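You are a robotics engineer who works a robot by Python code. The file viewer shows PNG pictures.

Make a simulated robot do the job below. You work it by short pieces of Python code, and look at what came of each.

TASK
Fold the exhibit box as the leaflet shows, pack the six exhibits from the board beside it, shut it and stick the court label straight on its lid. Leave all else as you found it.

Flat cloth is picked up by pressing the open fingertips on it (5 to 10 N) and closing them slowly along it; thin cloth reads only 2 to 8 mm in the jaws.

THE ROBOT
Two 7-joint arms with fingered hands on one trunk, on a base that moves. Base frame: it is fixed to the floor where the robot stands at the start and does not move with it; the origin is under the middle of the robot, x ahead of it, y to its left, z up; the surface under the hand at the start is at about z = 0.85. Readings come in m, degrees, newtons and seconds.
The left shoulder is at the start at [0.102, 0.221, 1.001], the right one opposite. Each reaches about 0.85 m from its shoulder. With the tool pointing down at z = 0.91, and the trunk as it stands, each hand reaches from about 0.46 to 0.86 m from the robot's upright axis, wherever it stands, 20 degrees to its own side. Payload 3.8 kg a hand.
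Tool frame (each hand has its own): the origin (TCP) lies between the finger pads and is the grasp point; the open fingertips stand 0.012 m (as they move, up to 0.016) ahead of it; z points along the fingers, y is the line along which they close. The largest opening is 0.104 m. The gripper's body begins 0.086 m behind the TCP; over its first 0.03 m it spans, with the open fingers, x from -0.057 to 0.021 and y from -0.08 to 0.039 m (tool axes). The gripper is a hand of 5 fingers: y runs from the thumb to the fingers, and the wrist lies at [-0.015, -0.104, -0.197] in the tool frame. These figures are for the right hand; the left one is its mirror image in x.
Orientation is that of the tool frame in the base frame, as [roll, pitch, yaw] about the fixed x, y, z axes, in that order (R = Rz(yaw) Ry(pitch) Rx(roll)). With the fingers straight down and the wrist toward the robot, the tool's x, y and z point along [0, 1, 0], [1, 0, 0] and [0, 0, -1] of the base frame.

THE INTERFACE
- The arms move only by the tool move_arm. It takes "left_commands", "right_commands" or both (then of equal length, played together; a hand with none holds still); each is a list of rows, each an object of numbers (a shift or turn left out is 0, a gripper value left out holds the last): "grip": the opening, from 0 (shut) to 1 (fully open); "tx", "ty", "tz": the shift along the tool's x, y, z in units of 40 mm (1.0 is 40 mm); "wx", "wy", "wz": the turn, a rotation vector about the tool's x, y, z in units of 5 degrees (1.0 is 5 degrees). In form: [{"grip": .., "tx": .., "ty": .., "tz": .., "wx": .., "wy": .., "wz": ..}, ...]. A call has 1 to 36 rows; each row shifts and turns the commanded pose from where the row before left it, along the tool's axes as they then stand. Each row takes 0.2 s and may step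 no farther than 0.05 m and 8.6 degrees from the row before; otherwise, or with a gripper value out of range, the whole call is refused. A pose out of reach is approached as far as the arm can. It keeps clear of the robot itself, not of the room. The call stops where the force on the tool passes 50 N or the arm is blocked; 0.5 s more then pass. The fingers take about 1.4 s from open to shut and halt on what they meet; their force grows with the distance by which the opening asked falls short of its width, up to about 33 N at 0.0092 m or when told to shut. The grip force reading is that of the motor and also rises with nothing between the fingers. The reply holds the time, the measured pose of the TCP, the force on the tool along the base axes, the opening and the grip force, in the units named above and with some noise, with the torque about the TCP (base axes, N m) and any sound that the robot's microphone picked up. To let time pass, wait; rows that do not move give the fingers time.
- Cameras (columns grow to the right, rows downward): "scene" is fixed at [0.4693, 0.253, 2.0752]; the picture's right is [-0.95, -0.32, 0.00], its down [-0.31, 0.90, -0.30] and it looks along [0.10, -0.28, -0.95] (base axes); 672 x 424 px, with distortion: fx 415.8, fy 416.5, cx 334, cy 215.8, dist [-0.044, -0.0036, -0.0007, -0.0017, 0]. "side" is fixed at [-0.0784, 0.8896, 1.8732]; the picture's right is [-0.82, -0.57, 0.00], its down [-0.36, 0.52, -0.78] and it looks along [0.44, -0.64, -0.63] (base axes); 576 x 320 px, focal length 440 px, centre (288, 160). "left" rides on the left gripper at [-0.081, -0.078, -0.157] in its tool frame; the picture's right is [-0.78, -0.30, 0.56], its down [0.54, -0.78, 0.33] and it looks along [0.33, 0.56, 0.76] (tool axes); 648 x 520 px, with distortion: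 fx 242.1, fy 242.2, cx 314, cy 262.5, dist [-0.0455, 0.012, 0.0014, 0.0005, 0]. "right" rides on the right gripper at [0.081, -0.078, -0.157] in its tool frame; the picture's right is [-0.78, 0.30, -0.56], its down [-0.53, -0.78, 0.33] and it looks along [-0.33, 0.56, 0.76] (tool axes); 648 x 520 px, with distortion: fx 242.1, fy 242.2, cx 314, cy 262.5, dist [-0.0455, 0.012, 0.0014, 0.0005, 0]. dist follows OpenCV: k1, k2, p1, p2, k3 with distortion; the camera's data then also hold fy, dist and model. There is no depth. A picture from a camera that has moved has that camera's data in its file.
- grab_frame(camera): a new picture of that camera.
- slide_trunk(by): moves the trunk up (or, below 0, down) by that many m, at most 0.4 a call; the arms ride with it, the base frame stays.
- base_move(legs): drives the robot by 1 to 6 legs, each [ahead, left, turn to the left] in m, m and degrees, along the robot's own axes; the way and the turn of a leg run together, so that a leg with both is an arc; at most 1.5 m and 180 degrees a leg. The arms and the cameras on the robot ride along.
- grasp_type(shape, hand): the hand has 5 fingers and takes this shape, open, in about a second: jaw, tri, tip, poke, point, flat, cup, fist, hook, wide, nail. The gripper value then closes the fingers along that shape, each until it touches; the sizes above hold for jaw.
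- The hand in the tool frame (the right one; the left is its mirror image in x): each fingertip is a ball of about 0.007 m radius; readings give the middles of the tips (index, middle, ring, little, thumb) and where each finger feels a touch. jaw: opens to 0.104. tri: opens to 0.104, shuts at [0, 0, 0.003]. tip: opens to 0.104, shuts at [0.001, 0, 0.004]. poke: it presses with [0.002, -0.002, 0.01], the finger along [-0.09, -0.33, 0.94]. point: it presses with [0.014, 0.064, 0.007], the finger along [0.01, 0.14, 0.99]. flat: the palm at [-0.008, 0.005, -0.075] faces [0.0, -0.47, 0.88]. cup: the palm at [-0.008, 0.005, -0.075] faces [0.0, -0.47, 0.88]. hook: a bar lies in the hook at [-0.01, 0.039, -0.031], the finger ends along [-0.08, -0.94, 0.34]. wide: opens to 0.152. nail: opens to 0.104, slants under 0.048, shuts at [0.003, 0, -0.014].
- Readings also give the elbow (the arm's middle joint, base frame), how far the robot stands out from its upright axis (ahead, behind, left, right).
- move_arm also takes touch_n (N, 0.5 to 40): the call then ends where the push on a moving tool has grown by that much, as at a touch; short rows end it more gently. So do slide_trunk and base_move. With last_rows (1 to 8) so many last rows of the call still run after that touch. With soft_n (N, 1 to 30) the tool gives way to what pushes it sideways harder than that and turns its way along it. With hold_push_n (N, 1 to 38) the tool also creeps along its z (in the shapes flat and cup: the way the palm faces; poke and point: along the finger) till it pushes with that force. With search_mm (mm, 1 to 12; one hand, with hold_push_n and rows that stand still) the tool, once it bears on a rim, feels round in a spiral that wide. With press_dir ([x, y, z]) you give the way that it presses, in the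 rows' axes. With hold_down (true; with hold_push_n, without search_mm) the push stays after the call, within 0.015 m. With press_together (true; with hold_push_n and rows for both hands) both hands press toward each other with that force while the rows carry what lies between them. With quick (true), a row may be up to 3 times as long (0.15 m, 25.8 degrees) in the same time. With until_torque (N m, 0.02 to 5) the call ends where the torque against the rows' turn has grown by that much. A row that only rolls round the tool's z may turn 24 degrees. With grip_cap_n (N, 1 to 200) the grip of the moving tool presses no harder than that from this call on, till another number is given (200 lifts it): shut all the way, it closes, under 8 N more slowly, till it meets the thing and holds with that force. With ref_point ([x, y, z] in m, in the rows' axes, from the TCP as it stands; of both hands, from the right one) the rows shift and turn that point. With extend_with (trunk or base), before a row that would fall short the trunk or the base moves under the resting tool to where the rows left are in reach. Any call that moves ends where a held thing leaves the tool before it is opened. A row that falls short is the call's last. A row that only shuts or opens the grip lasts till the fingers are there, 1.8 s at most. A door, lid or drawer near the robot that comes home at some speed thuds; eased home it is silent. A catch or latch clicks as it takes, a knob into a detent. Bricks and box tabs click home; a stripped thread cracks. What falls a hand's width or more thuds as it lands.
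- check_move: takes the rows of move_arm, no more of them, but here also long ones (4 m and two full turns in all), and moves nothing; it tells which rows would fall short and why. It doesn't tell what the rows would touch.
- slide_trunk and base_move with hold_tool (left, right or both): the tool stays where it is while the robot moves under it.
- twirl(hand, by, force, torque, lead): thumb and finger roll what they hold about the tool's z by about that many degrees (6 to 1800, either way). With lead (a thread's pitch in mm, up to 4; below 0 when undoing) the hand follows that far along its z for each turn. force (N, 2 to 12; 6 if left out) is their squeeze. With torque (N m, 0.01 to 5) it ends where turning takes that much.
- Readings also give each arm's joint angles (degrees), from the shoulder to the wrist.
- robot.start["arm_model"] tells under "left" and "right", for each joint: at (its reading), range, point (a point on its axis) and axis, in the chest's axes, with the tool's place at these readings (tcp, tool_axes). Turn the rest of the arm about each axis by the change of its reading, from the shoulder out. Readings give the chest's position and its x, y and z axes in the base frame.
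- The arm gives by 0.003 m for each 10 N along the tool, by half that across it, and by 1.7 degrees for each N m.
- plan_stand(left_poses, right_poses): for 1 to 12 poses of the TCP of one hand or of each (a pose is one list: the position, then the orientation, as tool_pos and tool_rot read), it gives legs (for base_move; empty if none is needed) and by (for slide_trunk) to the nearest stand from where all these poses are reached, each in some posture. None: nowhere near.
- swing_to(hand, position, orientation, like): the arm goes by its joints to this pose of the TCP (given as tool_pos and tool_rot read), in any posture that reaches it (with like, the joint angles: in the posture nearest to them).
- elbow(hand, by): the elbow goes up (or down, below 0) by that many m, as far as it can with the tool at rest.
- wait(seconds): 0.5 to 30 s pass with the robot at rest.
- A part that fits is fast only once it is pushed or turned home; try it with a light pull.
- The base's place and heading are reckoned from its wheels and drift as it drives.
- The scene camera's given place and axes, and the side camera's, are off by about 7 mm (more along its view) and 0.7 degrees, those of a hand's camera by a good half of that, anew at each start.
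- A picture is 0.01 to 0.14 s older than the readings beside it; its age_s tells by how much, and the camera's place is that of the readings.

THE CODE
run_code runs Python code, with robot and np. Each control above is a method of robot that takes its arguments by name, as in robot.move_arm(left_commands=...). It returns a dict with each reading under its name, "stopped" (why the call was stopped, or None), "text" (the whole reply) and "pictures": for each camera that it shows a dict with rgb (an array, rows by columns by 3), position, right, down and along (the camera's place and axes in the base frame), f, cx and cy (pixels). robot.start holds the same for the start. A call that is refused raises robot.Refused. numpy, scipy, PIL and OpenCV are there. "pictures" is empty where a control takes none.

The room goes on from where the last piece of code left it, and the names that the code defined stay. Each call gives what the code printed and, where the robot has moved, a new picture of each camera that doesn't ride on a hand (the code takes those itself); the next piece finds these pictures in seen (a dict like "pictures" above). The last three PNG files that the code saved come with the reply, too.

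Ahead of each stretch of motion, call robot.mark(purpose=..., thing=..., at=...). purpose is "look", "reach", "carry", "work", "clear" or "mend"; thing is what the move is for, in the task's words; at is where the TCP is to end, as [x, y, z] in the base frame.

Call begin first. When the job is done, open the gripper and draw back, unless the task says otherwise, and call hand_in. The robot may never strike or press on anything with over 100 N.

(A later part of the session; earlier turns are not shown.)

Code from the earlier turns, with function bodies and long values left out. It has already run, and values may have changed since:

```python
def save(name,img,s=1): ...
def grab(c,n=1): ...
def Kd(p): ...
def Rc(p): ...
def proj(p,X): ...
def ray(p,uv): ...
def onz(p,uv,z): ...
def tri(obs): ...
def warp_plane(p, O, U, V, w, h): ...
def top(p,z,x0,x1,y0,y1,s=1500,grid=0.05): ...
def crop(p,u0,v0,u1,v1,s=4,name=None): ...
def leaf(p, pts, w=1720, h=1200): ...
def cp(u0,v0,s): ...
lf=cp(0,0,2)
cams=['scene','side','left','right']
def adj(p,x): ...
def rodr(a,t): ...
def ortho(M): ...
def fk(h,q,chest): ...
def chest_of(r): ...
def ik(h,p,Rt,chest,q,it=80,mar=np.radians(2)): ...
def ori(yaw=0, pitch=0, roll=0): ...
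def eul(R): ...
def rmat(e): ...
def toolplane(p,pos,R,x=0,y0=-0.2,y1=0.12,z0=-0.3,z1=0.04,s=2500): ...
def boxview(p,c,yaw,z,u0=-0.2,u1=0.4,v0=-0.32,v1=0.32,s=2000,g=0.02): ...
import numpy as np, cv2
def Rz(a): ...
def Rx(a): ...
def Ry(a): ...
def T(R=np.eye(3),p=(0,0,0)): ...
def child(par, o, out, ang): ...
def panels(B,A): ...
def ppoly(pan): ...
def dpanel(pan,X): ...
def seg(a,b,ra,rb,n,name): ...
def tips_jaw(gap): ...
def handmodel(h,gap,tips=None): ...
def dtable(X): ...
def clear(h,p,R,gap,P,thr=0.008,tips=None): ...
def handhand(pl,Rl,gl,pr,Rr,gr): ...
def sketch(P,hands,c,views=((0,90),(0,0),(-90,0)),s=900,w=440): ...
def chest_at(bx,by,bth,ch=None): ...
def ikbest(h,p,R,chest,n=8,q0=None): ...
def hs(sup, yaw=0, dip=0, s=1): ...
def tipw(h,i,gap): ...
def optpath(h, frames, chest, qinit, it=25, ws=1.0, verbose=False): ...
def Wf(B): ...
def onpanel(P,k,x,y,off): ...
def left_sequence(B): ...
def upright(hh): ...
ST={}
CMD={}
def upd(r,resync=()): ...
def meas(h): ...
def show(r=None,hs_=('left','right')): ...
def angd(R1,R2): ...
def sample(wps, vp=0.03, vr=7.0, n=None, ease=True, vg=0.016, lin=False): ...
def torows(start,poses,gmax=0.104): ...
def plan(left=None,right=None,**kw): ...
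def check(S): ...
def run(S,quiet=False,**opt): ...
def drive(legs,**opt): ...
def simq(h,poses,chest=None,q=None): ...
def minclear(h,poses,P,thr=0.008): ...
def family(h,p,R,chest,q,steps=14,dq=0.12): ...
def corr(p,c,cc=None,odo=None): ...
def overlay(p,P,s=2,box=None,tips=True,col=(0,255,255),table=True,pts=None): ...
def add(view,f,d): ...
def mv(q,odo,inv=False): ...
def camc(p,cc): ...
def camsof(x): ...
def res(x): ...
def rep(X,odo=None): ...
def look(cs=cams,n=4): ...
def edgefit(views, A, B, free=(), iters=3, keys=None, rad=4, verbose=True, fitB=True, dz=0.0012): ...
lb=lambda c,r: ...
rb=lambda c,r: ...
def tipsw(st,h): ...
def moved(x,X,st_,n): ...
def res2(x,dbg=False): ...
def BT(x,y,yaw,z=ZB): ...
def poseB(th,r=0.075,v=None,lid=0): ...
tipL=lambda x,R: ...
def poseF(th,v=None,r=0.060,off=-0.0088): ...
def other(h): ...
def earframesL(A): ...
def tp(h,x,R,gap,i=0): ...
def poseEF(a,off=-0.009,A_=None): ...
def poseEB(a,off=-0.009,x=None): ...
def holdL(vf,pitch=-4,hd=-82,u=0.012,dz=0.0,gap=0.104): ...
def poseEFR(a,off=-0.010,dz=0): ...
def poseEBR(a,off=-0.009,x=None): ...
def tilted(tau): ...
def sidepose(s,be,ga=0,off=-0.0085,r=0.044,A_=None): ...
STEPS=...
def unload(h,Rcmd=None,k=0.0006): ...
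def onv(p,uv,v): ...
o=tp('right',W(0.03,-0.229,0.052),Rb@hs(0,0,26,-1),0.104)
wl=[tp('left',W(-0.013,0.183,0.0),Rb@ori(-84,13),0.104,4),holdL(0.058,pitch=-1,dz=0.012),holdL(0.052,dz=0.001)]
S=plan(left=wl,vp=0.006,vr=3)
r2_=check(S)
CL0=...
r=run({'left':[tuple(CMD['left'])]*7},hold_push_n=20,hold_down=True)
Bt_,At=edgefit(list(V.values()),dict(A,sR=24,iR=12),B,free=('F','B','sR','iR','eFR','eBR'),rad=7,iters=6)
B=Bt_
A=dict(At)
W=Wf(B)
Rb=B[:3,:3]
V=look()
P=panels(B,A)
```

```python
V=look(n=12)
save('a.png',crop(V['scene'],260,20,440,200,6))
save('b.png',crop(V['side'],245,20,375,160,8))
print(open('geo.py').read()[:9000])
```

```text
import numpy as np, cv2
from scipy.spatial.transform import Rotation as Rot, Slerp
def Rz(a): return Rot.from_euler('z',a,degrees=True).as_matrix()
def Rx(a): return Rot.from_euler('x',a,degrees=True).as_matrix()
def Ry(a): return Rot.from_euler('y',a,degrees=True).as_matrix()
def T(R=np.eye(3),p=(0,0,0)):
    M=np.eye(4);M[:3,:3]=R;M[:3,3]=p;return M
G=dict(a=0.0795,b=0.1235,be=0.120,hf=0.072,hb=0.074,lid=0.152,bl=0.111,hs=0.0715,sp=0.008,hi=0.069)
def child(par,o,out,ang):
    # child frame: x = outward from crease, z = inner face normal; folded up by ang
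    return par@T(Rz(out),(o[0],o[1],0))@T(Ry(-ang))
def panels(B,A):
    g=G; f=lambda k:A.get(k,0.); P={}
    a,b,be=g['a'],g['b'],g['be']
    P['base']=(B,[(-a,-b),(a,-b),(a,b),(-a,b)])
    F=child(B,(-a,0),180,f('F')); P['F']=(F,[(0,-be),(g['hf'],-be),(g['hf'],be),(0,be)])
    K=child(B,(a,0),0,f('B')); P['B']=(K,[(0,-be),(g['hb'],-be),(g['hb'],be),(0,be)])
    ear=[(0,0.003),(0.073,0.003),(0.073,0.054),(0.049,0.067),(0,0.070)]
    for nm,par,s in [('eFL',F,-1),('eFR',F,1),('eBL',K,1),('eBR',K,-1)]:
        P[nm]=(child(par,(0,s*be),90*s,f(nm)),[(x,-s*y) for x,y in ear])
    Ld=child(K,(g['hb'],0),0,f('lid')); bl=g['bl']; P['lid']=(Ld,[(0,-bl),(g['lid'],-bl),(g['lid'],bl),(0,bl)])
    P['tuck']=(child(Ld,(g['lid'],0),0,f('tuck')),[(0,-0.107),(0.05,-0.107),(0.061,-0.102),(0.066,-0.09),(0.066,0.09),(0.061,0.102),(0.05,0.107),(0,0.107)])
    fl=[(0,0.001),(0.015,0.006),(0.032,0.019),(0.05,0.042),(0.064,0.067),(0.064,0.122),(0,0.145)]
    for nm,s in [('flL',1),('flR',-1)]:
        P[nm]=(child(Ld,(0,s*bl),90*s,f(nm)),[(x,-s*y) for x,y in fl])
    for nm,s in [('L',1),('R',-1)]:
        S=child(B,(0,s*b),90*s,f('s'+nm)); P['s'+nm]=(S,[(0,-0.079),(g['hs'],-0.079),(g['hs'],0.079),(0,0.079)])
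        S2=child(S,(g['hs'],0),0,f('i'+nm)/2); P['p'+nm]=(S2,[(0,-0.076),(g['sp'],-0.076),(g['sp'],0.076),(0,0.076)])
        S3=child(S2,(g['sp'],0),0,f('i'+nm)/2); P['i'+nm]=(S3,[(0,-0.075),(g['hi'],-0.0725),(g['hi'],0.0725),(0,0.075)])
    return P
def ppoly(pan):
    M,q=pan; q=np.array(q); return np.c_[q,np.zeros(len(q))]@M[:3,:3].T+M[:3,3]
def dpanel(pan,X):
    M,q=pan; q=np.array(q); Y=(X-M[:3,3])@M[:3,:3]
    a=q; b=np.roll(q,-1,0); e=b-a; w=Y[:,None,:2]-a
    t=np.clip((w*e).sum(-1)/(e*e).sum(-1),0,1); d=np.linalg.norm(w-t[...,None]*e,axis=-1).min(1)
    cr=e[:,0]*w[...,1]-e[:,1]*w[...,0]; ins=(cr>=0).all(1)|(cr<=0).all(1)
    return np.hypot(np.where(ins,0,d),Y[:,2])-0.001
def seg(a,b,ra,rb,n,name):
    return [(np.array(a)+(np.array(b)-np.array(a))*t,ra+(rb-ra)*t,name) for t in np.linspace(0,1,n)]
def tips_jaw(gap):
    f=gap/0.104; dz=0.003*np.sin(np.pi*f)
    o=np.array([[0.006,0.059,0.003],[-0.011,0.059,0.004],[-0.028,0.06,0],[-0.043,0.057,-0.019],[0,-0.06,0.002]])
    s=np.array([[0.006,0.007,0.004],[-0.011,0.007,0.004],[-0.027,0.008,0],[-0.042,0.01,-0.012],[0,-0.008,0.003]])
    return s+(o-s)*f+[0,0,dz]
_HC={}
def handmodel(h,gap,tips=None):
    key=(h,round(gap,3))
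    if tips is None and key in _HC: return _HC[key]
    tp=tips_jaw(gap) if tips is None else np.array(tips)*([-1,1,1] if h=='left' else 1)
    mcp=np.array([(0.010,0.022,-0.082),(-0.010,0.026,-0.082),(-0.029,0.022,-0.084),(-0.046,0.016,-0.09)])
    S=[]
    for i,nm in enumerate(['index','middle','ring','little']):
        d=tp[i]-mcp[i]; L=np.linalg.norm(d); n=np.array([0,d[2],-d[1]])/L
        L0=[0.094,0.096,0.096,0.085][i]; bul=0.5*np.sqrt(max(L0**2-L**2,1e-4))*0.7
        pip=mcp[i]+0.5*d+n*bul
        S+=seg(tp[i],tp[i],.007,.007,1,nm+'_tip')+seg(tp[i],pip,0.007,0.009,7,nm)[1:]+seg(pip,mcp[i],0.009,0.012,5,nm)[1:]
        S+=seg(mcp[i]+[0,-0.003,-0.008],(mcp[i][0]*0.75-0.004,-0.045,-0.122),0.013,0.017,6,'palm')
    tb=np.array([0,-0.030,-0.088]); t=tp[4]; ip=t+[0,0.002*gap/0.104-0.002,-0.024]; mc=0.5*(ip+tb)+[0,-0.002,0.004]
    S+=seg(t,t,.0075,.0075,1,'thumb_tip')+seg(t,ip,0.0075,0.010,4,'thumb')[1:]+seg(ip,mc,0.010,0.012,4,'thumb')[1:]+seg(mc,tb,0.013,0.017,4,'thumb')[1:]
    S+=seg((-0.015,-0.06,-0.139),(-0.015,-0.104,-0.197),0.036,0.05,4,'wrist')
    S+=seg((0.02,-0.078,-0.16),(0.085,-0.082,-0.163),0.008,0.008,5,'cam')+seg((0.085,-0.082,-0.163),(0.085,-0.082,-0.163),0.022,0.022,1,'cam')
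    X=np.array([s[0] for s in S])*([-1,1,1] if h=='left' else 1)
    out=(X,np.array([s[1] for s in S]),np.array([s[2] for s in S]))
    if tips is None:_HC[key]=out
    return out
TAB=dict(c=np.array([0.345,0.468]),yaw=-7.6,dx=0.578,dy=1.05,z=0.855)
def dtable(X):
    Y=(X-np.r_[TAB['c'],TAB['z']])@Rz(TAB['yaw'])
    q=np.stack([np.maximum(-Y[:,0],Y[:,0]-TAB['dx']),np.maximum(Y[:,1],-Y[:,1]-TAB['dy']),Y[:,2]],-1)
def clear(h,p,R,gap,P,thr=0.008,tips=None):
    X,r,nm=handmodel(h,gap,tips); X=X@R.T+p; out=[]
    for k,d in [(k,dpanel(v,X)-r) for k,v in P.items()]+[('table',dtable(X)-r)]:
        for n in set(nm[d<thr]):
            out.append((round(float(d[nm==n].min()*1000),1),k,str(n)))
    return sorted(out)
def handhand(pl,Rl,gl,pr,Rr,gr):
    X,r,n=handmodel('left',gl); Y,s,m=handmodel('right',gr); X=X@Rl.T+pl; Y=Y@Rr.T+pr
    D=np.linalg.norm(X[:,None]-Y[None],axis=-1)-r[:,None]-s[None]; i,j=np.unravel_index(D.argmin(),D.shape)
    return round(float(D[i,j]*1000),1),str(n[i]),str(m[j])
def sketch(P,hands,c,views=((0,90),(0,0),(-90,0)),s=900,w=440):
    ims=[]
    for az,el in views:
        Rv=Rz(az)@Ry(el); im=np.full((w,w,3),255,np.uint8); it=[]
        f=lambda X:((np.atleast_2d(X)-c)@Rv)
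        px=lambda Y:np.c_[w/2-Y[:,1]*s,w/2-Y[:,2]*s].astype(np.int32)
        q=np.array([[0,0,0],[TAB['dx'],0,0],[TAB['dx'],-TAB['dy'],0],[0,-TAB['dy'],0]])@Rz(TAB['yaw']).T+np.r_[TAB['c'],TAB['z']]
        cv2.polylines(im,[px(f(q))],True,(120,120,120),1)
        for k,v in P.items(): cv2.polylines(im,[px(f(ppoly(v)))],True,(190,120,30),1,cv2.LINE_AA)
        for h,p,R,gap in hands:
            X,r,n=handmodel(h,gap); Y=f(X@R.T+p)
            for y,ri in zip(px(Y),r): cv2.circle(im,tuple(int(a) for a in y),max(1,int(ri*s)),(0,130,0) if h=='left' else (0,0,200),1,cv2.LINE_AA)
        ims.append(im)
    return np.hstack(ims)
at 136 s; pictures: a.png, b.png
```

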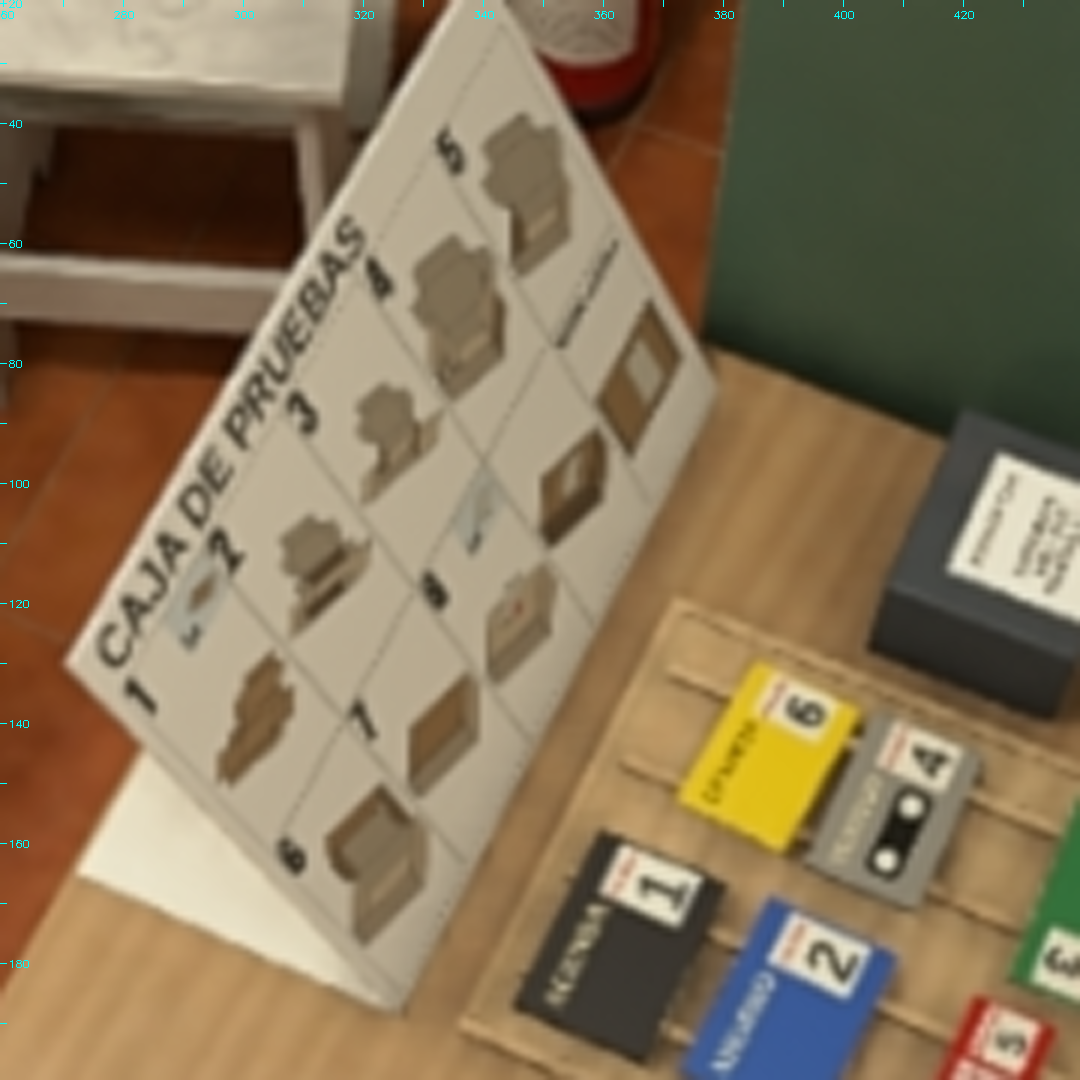

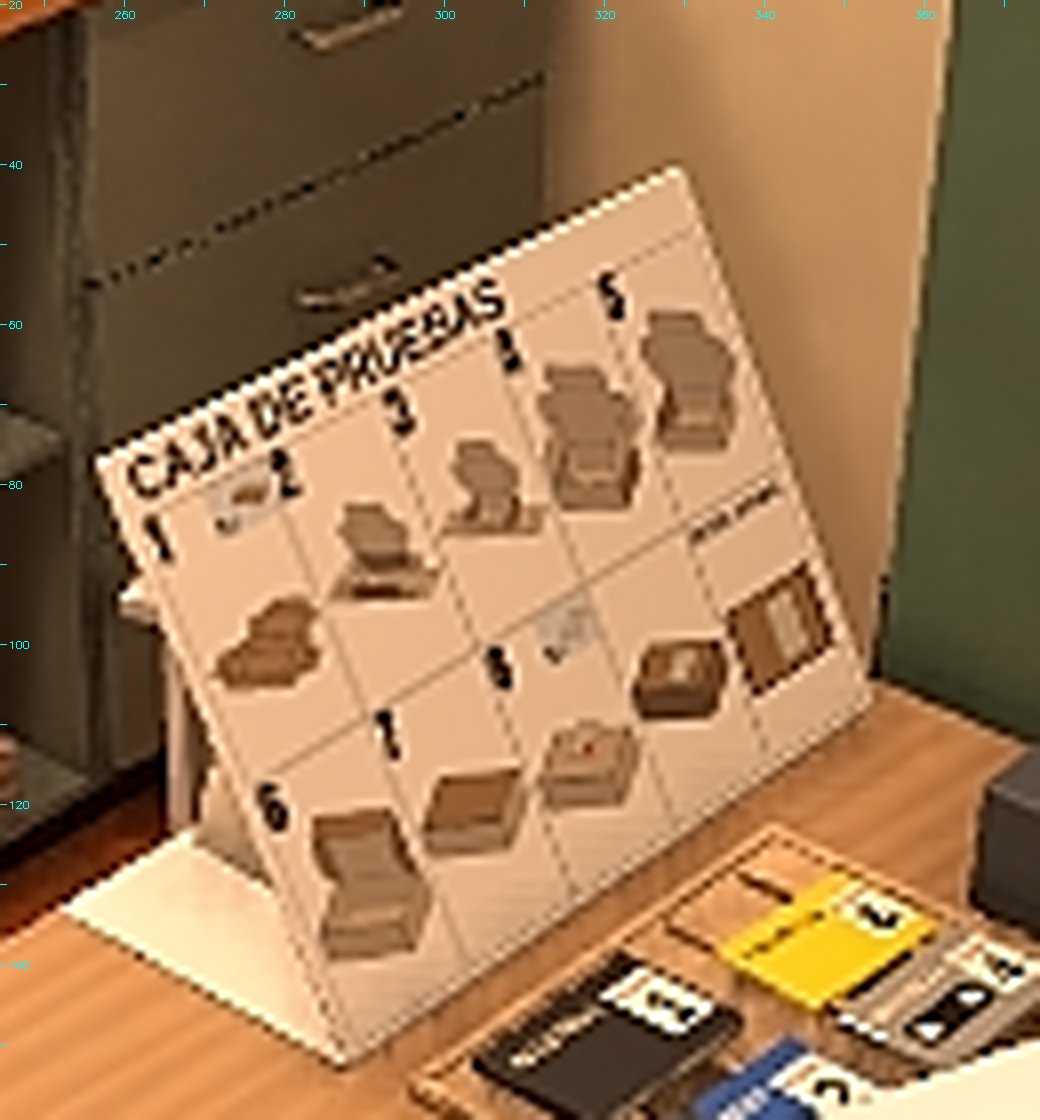

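```python
wps=[sidepose(-1,be,ga) for be,ga in STEPS[1:8]]
S=plan(right=wps,vp=0.012,vr=6)
r=check(S)
print(len(S['right']))
print(minclear('right',S['right'],{k:v for k,v in panels(B,A).items() if k not in('sR','pR','iR')}))
print([handhand(*CMD['left'],*s) for s in S['right'][::5]])
```

```text
check 18 rows: every row is in reach
right fingertips at the last pose, as now bent (base frame): [[0.518, 0.234, 0.973], [0.535, 0.231, 0.971], [0.551, 0.226, 0.973], [0.564, 0.212, 0.989], [0.496, 0.126, 0.929]]
18
[]
[(271.6, 'index_tip', 'index_tip'), (256.1, 'middle', 'index_tip'), (228.3, 'middle', 'index_tip'), (179.6, 'middle', 'index_tip')]
at 136 s; pictures: scene, side
```

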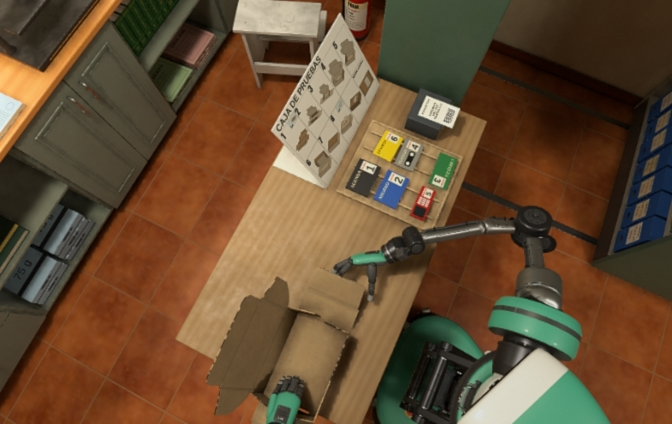

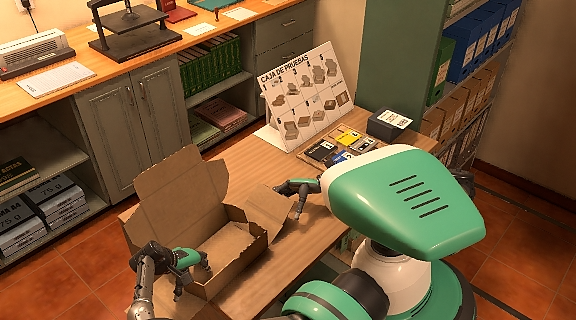

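```python
robot.mark(purpose='work',thing='right side wall of the exhibit box',at=[float(x) for x in wps[-1][0]])
r=run(S)
V=look()
A2=dict(A); A2.update(sR=88,iR=30,eBR=90)
Bt_,At=edgefit(list(V.values()),A2,B,free=('B','sR','iR'),rad=6,iters=4)
P=panels(Bt_,At)
save('a.png',overlay(V['scene'],P,4,(180,230,420,424)))
save('b.png',overlay(V['side'],P,4,(100,120,340,320)))
save('c.png',overlay(V['right'],P,2))
```

```text
t 140.3 stopped: None
  right [0.5087, 0.1787, 0.9534] [157.9, -3.2, 166.4] err [-1.3  0.5 -0.2] 0.5 F [0.0, -1.3, 0.3] T [0.1, 0.03, -0.02] gap 0.0954 0.0 q [ 56  38 -32 101  99 -75 -40] el [0.2222, -0.1168, 0.9521]
   left_still pressing with : 20
   left_touch : [None, [0.0078, 0.0616, 0.0113], None, None, None]
   right_touch : [[0.0105, 0.0628, 0.0087], None, None, None, None]
   right joints allow a turn about the tool's z of : [230.0, -140.0]
fit [ 0.5381  0.3397 -4.1883 72.417  94.5671 19.4133] n 722 med 0.79
at 141 s; pictures: scene, side, a.png, b.png, c.png
```

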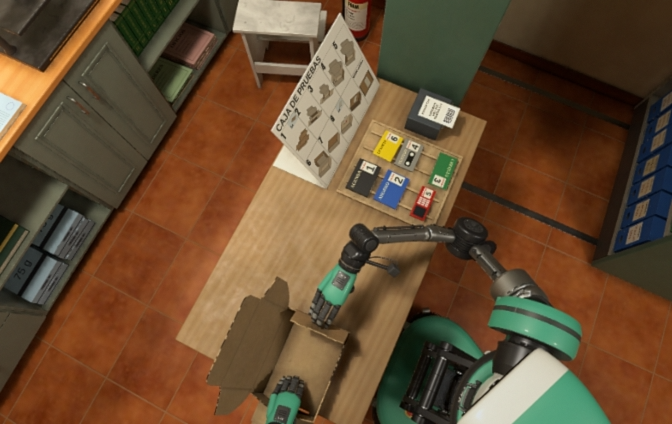

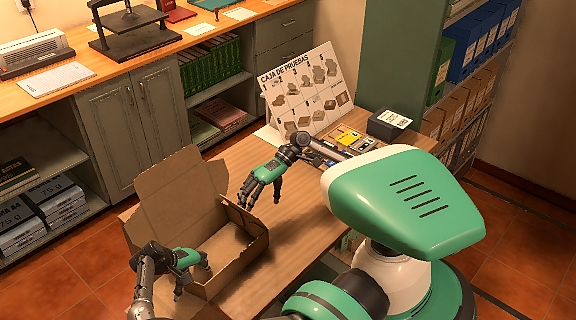

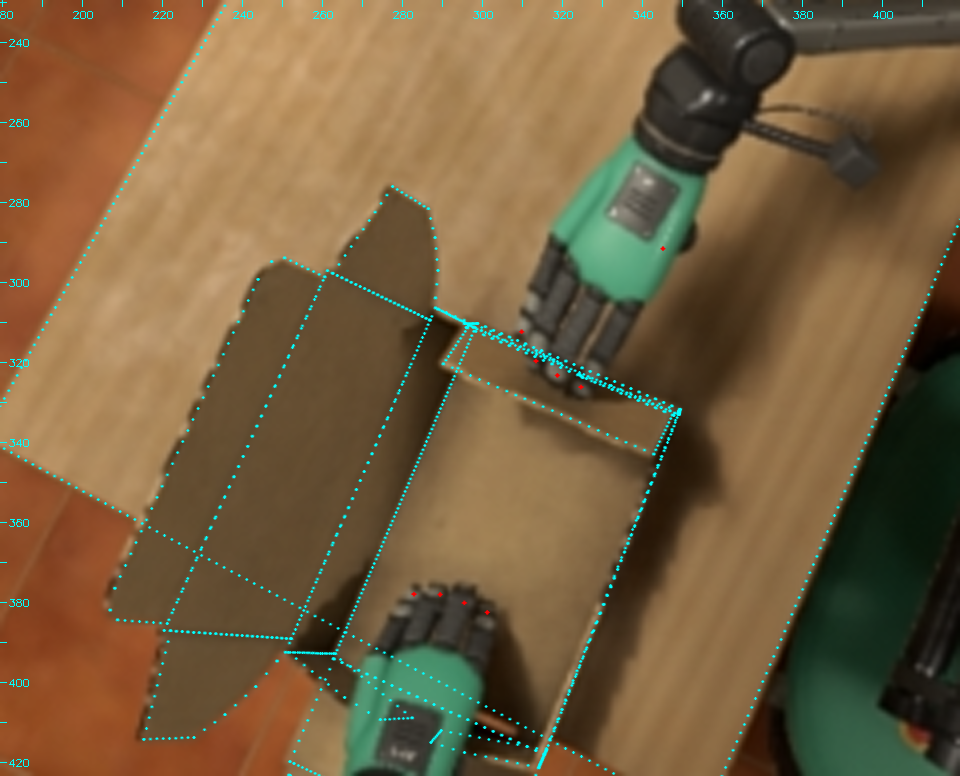

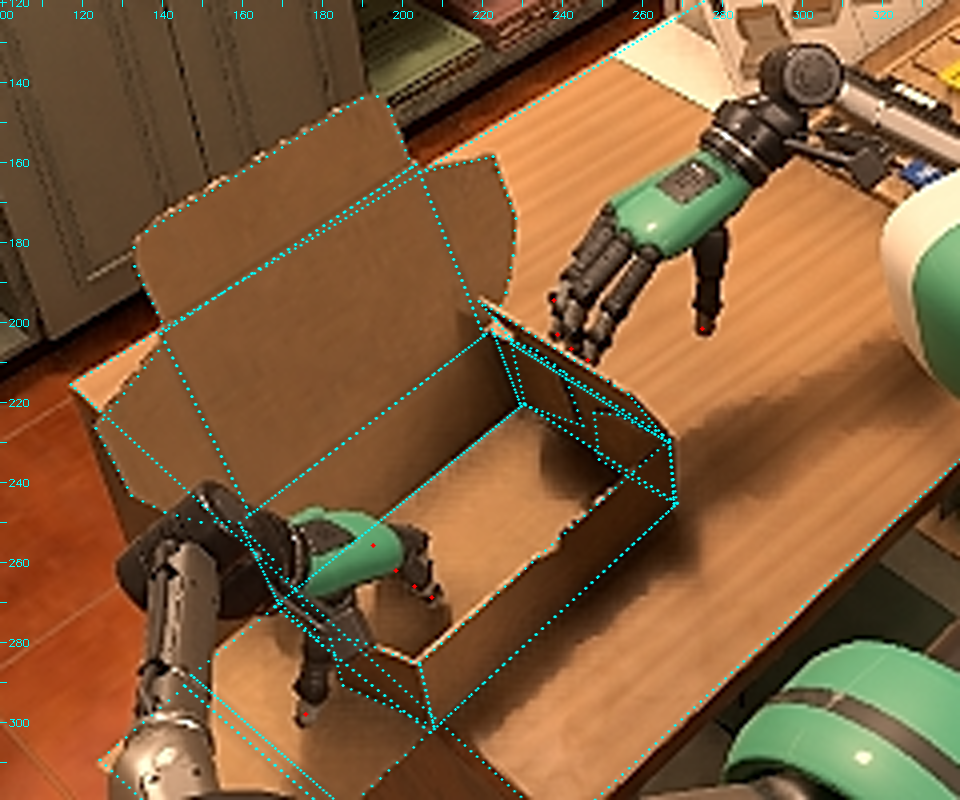

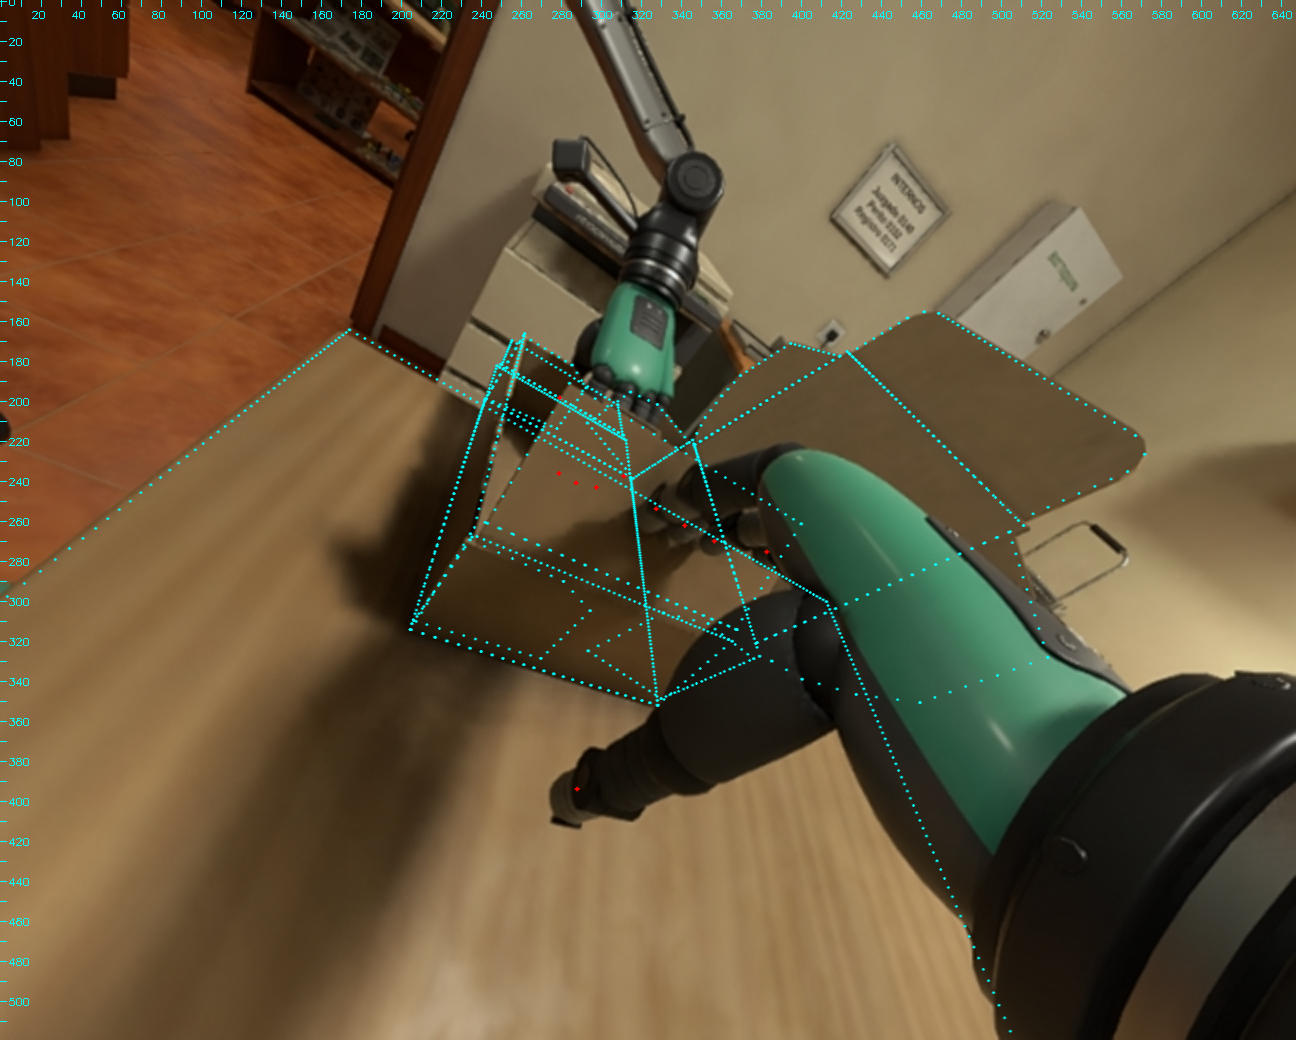

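```python
wps=[sidepose(-1,be,ga) for be,ga in STEPS[8:13]]
S=plan(right=wps,vp=0.009,vr=6)
r=check(S)
robot.mark(purpose='work',thing='right inner flap of the exhibit box',at=[float(x) for x in wps[-1][0]])
r=run(S)
V=look()
A2=dict(A); A2.update(sR=92,iR=105,eBR=90,eFR=92,B=78)
Bt_,At=edgefit(list(V.values()),A2,B,free=('B','sR','iR'),rad=7,iters=5)
P=panels(Bt_,At)
save('a.png',overlay(V['scene'],P,4,(180,230,420,424)))
save('b.png',crop(V['side'],160,140,300,290,7))
save('c.png',crop(V['left'],180,120,480,400,4))
```

```text
check 10 rows: every row is in reach
right fingertips at the last pose, as now bent (base frame): [[0.52, 0.291, 0.931], [0.536, 0.291, 0.929], [0.554, 0.29, 0.932], [0.569, 0.279, 0.95], [0.517, 0.178, 0.9]]
t 145.5 stopped: None
  right [0.5182, 0.2311, 0.9327] [162.2, 0.7, 175.4] err [-3.7 -2.4 15. ] 2.0 F [-0.4, -8.2, 27.3] T [0.89, 0.04, 0.04] gap 0.052 0.0 q [ 63  29 -40  93  95 -78 -46] el [0.2622, -0.0799, 0.9605]
   left_still pressing with : 20
   left_touch : [None, [0.0089, 0.0622, 0.0115], None, None, None]
   right_touch : [[0.0099, 0.0317, 0.0108], [-0.0076, 0.0311, 0.0109], None, None, None]
   right joints allow a turn about the tool's z of : [200.0, -130.0]
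fit [ 0.5385  0.3401 -4.2773 76.0246 91.8928 85.8359] n 662 med 0.84
at 146 s; pictures: scene, side, a.png, b.png, c.png
```

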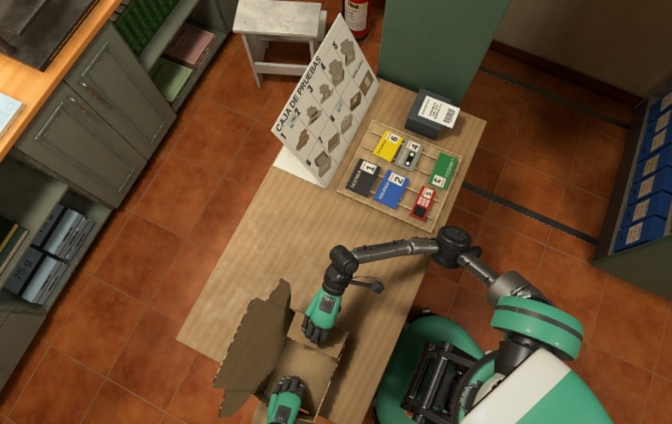

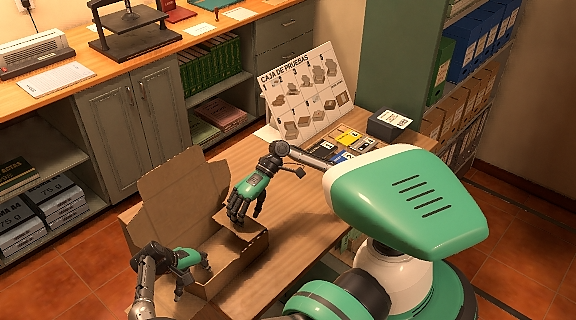

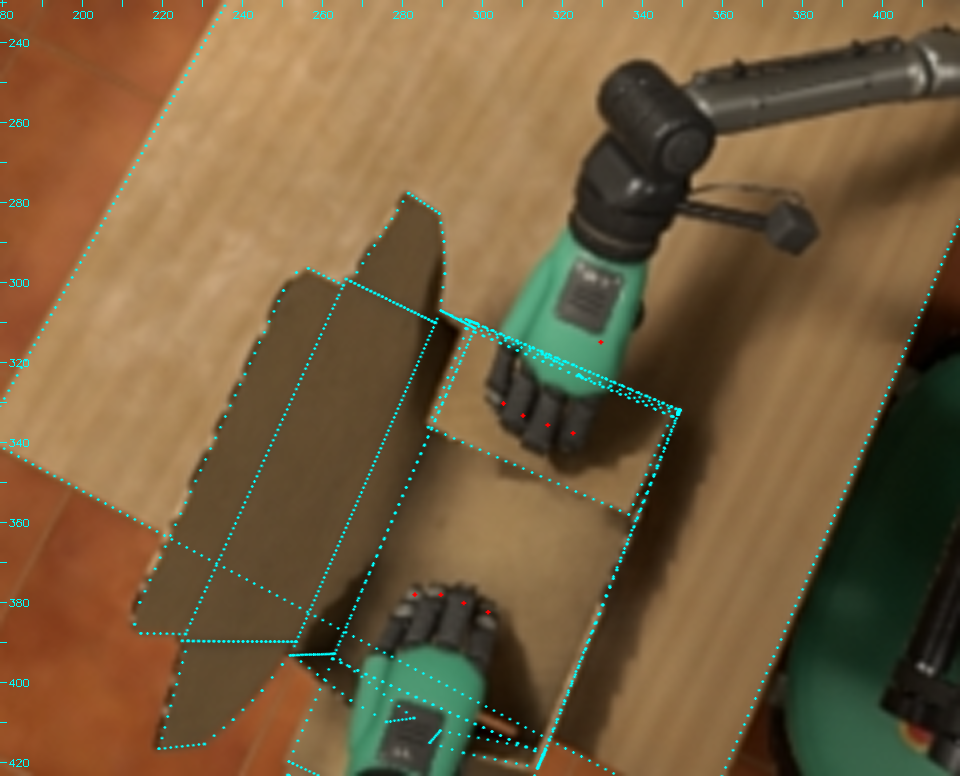

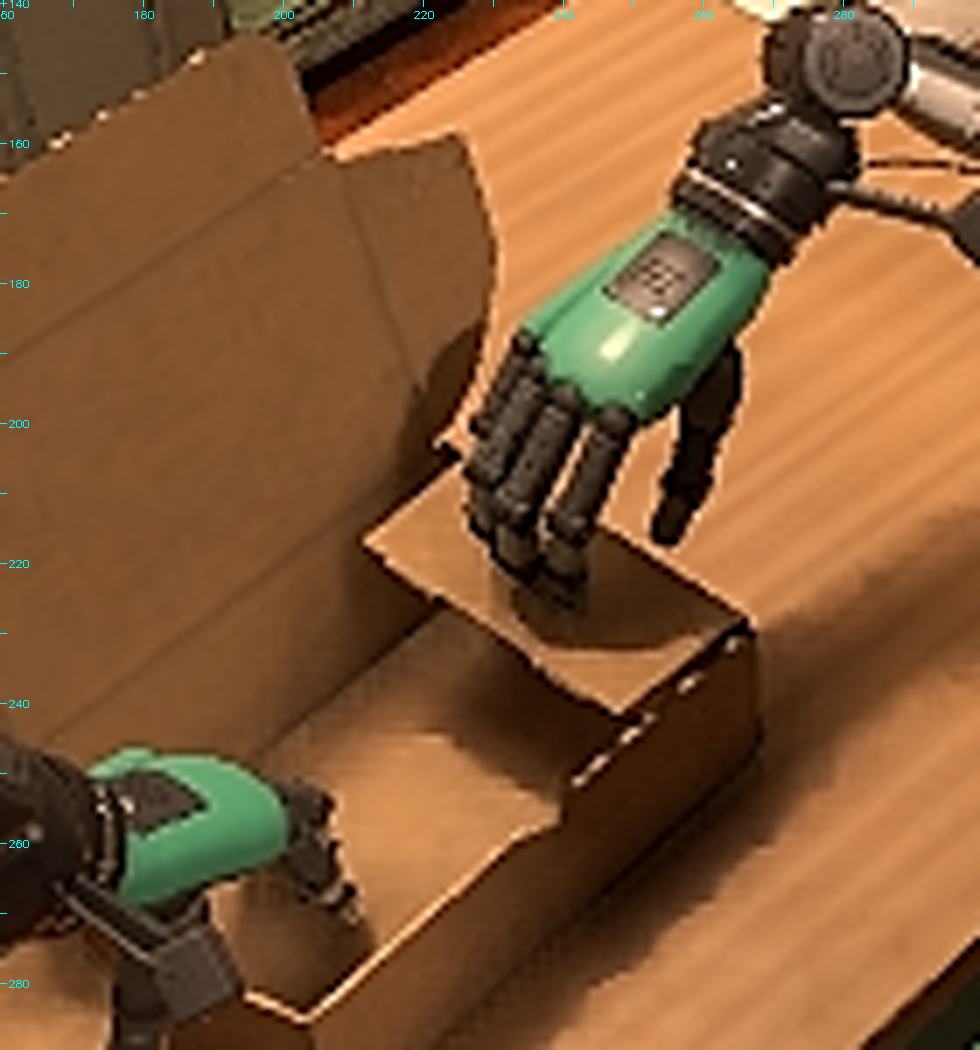

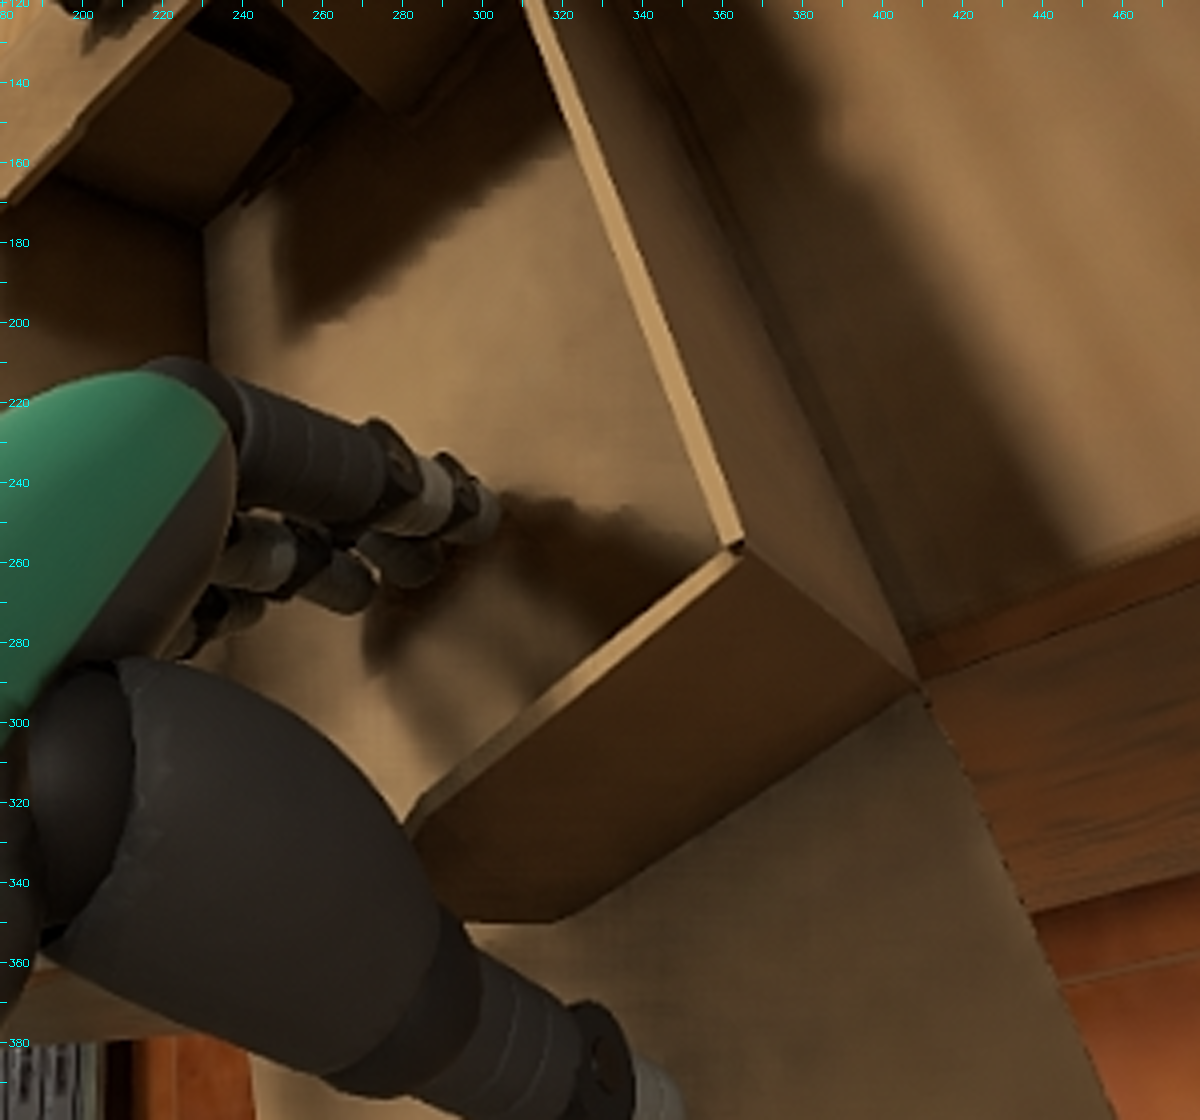

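```python
V=look(n=8)
save('a.png',overlay(V['left'],P,2))
save('b.png',crop(V['left'],120,0,400,220,5))
save('c.png',crop(V['right'],130,170,430,440,4))
```

```text
at 146 s; pictures: a.png, b.png, c.png
```

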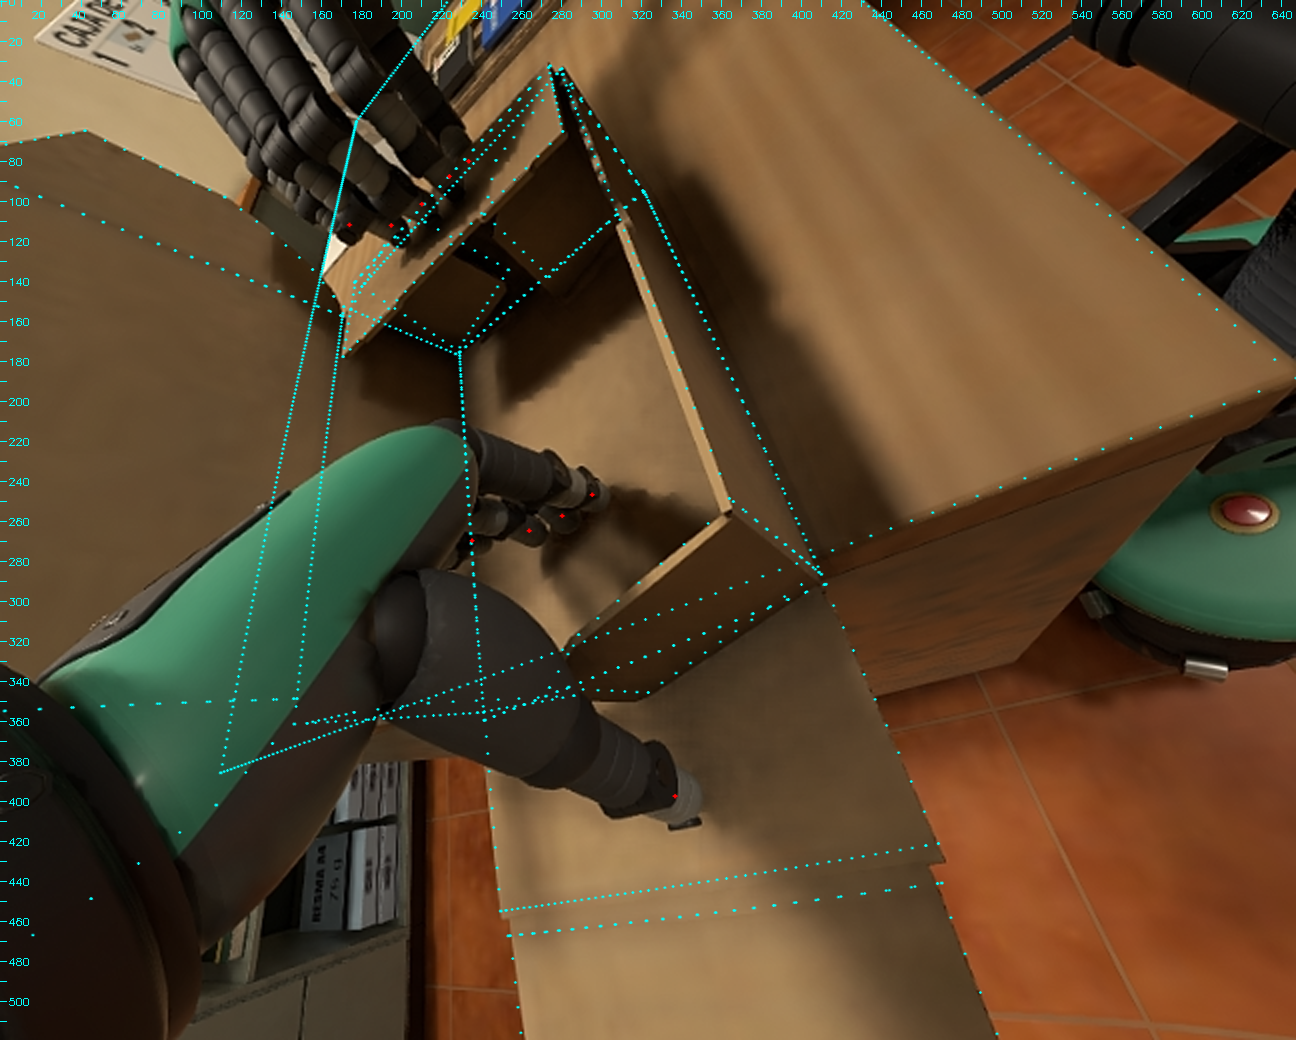

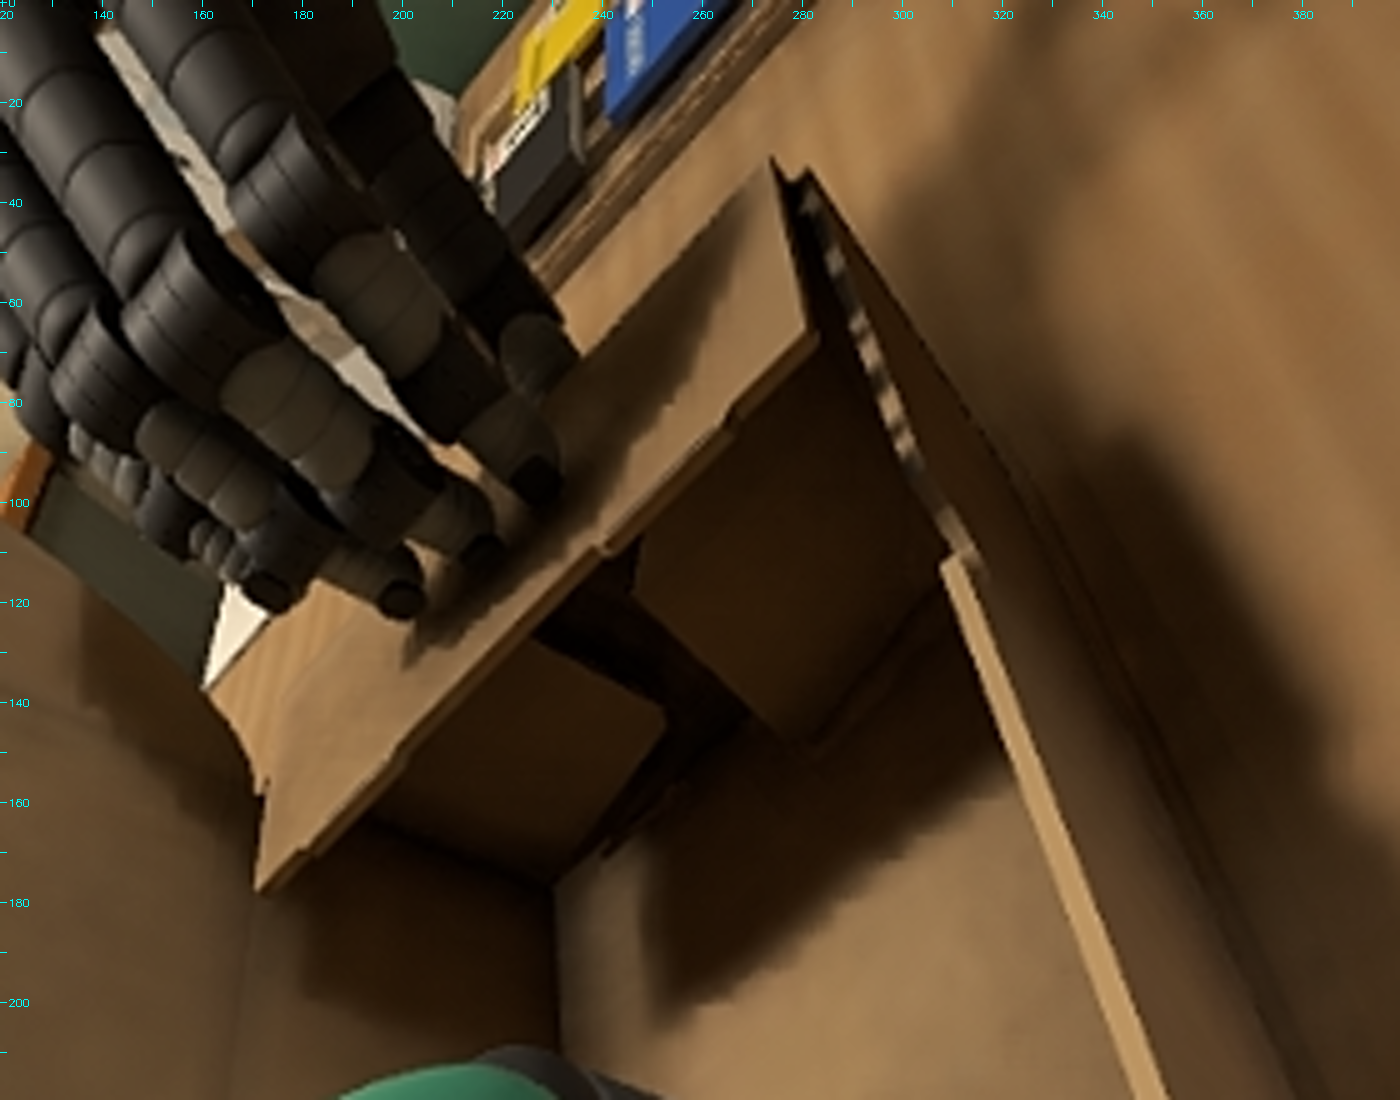

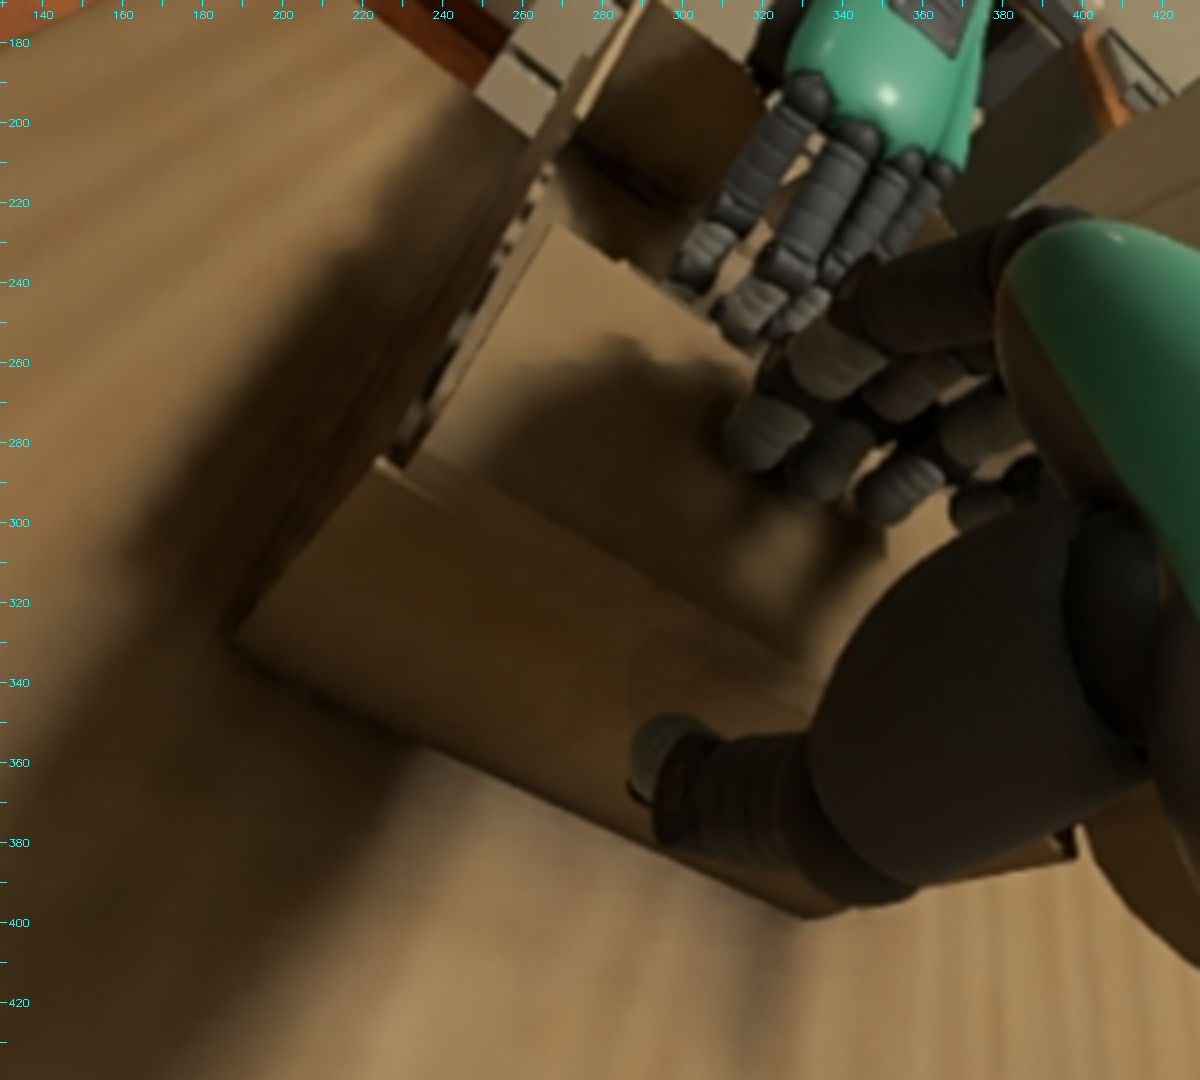

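```python
def bright(p,gam=0.5):
    q=dict(p); q['rgb']=(255*(p['rgb']/255.)**gam).astype(np.uint8); return q
pl=V['left']
# manual points: front ear far bottom corner, back ear far bottom corner
for nm,px,loc in [('eFR',(281.5,149.5),(0.073,0.003)),('eBR',(252.5,142.5),(0.073,0.003)),('eFR',(246,118),(0.073,0.054))]:
    best=[]
    for w in np.arange(70,95,0.5):
        for e in np.arange(80,120,0.5):
            AA=dict(At); AA[nm]=e; AA[nm[1]]=w
            M,q=panels(Bt_,AA)[nm]; sg=np.sign(q[0][1]); X=M[:3,:3]@np.array([loc[0],sg*loc[1],0])+M[:3,3]
            best.append((np.linalg.norm(proj(pl,X[None])[0]-px),w,e))
    print(nm,sorted(best)[:3])
A3=dict(At); A3.update(eFR=102)
save('a.png',overlay(bright(pl),panels(Bt_,A3),6,(150,10,350,210)))
print(ST['left_joint angles'],ST['left_force'],CL0)
print((meas('left')[0]-B[:3,3])@Rb)
```

```text
eFR [(np.float64(0.6199483793450123), np.float64(94.5), np.float64(111.0)), (np.float64(0.6393297800074514), np.float64(94.5), np.float64(110.5)), (np.float64(0.6451527072792299), np.float64(94.0), np.float64(111.5))]
eBR [(np.float64(0.15868742474781697), np.float64(74.5), np.float64(102.5)), (np.float64(0.3816374797070385), np.float64(74.0), np.float64(102.5)), (np.float64(0.38424118454687767), np.float64(74.5), np.float64(102.0))]
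eFR [(np.float64(0.16132027087678183), np.float64(94.0), np.float64(107.0)), (np.float64(0.20719413463920966), np.float64(94.0), np.float64(107.5)), (np.float64(0.2147286143795084), np.float64(93.5), np.float64(108.5))]
[-46.6, 123.2, 41.6, 99.8, 138.9, -47.6, -66.8] [-0.2, 6.1, 20.0] [array([0.53978928, 0.45045505, 0.87010589]), array([[ 9.99009776e-01,  4.43828263e-02, -3.10354955e-03],
       [ 4.44912047e-02, -9.96576238e-01,  6.96873992e-02],
       [ 2.16840434e-19, -6.97564737e-02, -9.97564050e-01]])]
[-0.00794689  0.11144032  0.0146    ]
at 146 s; pictures: a.png
```

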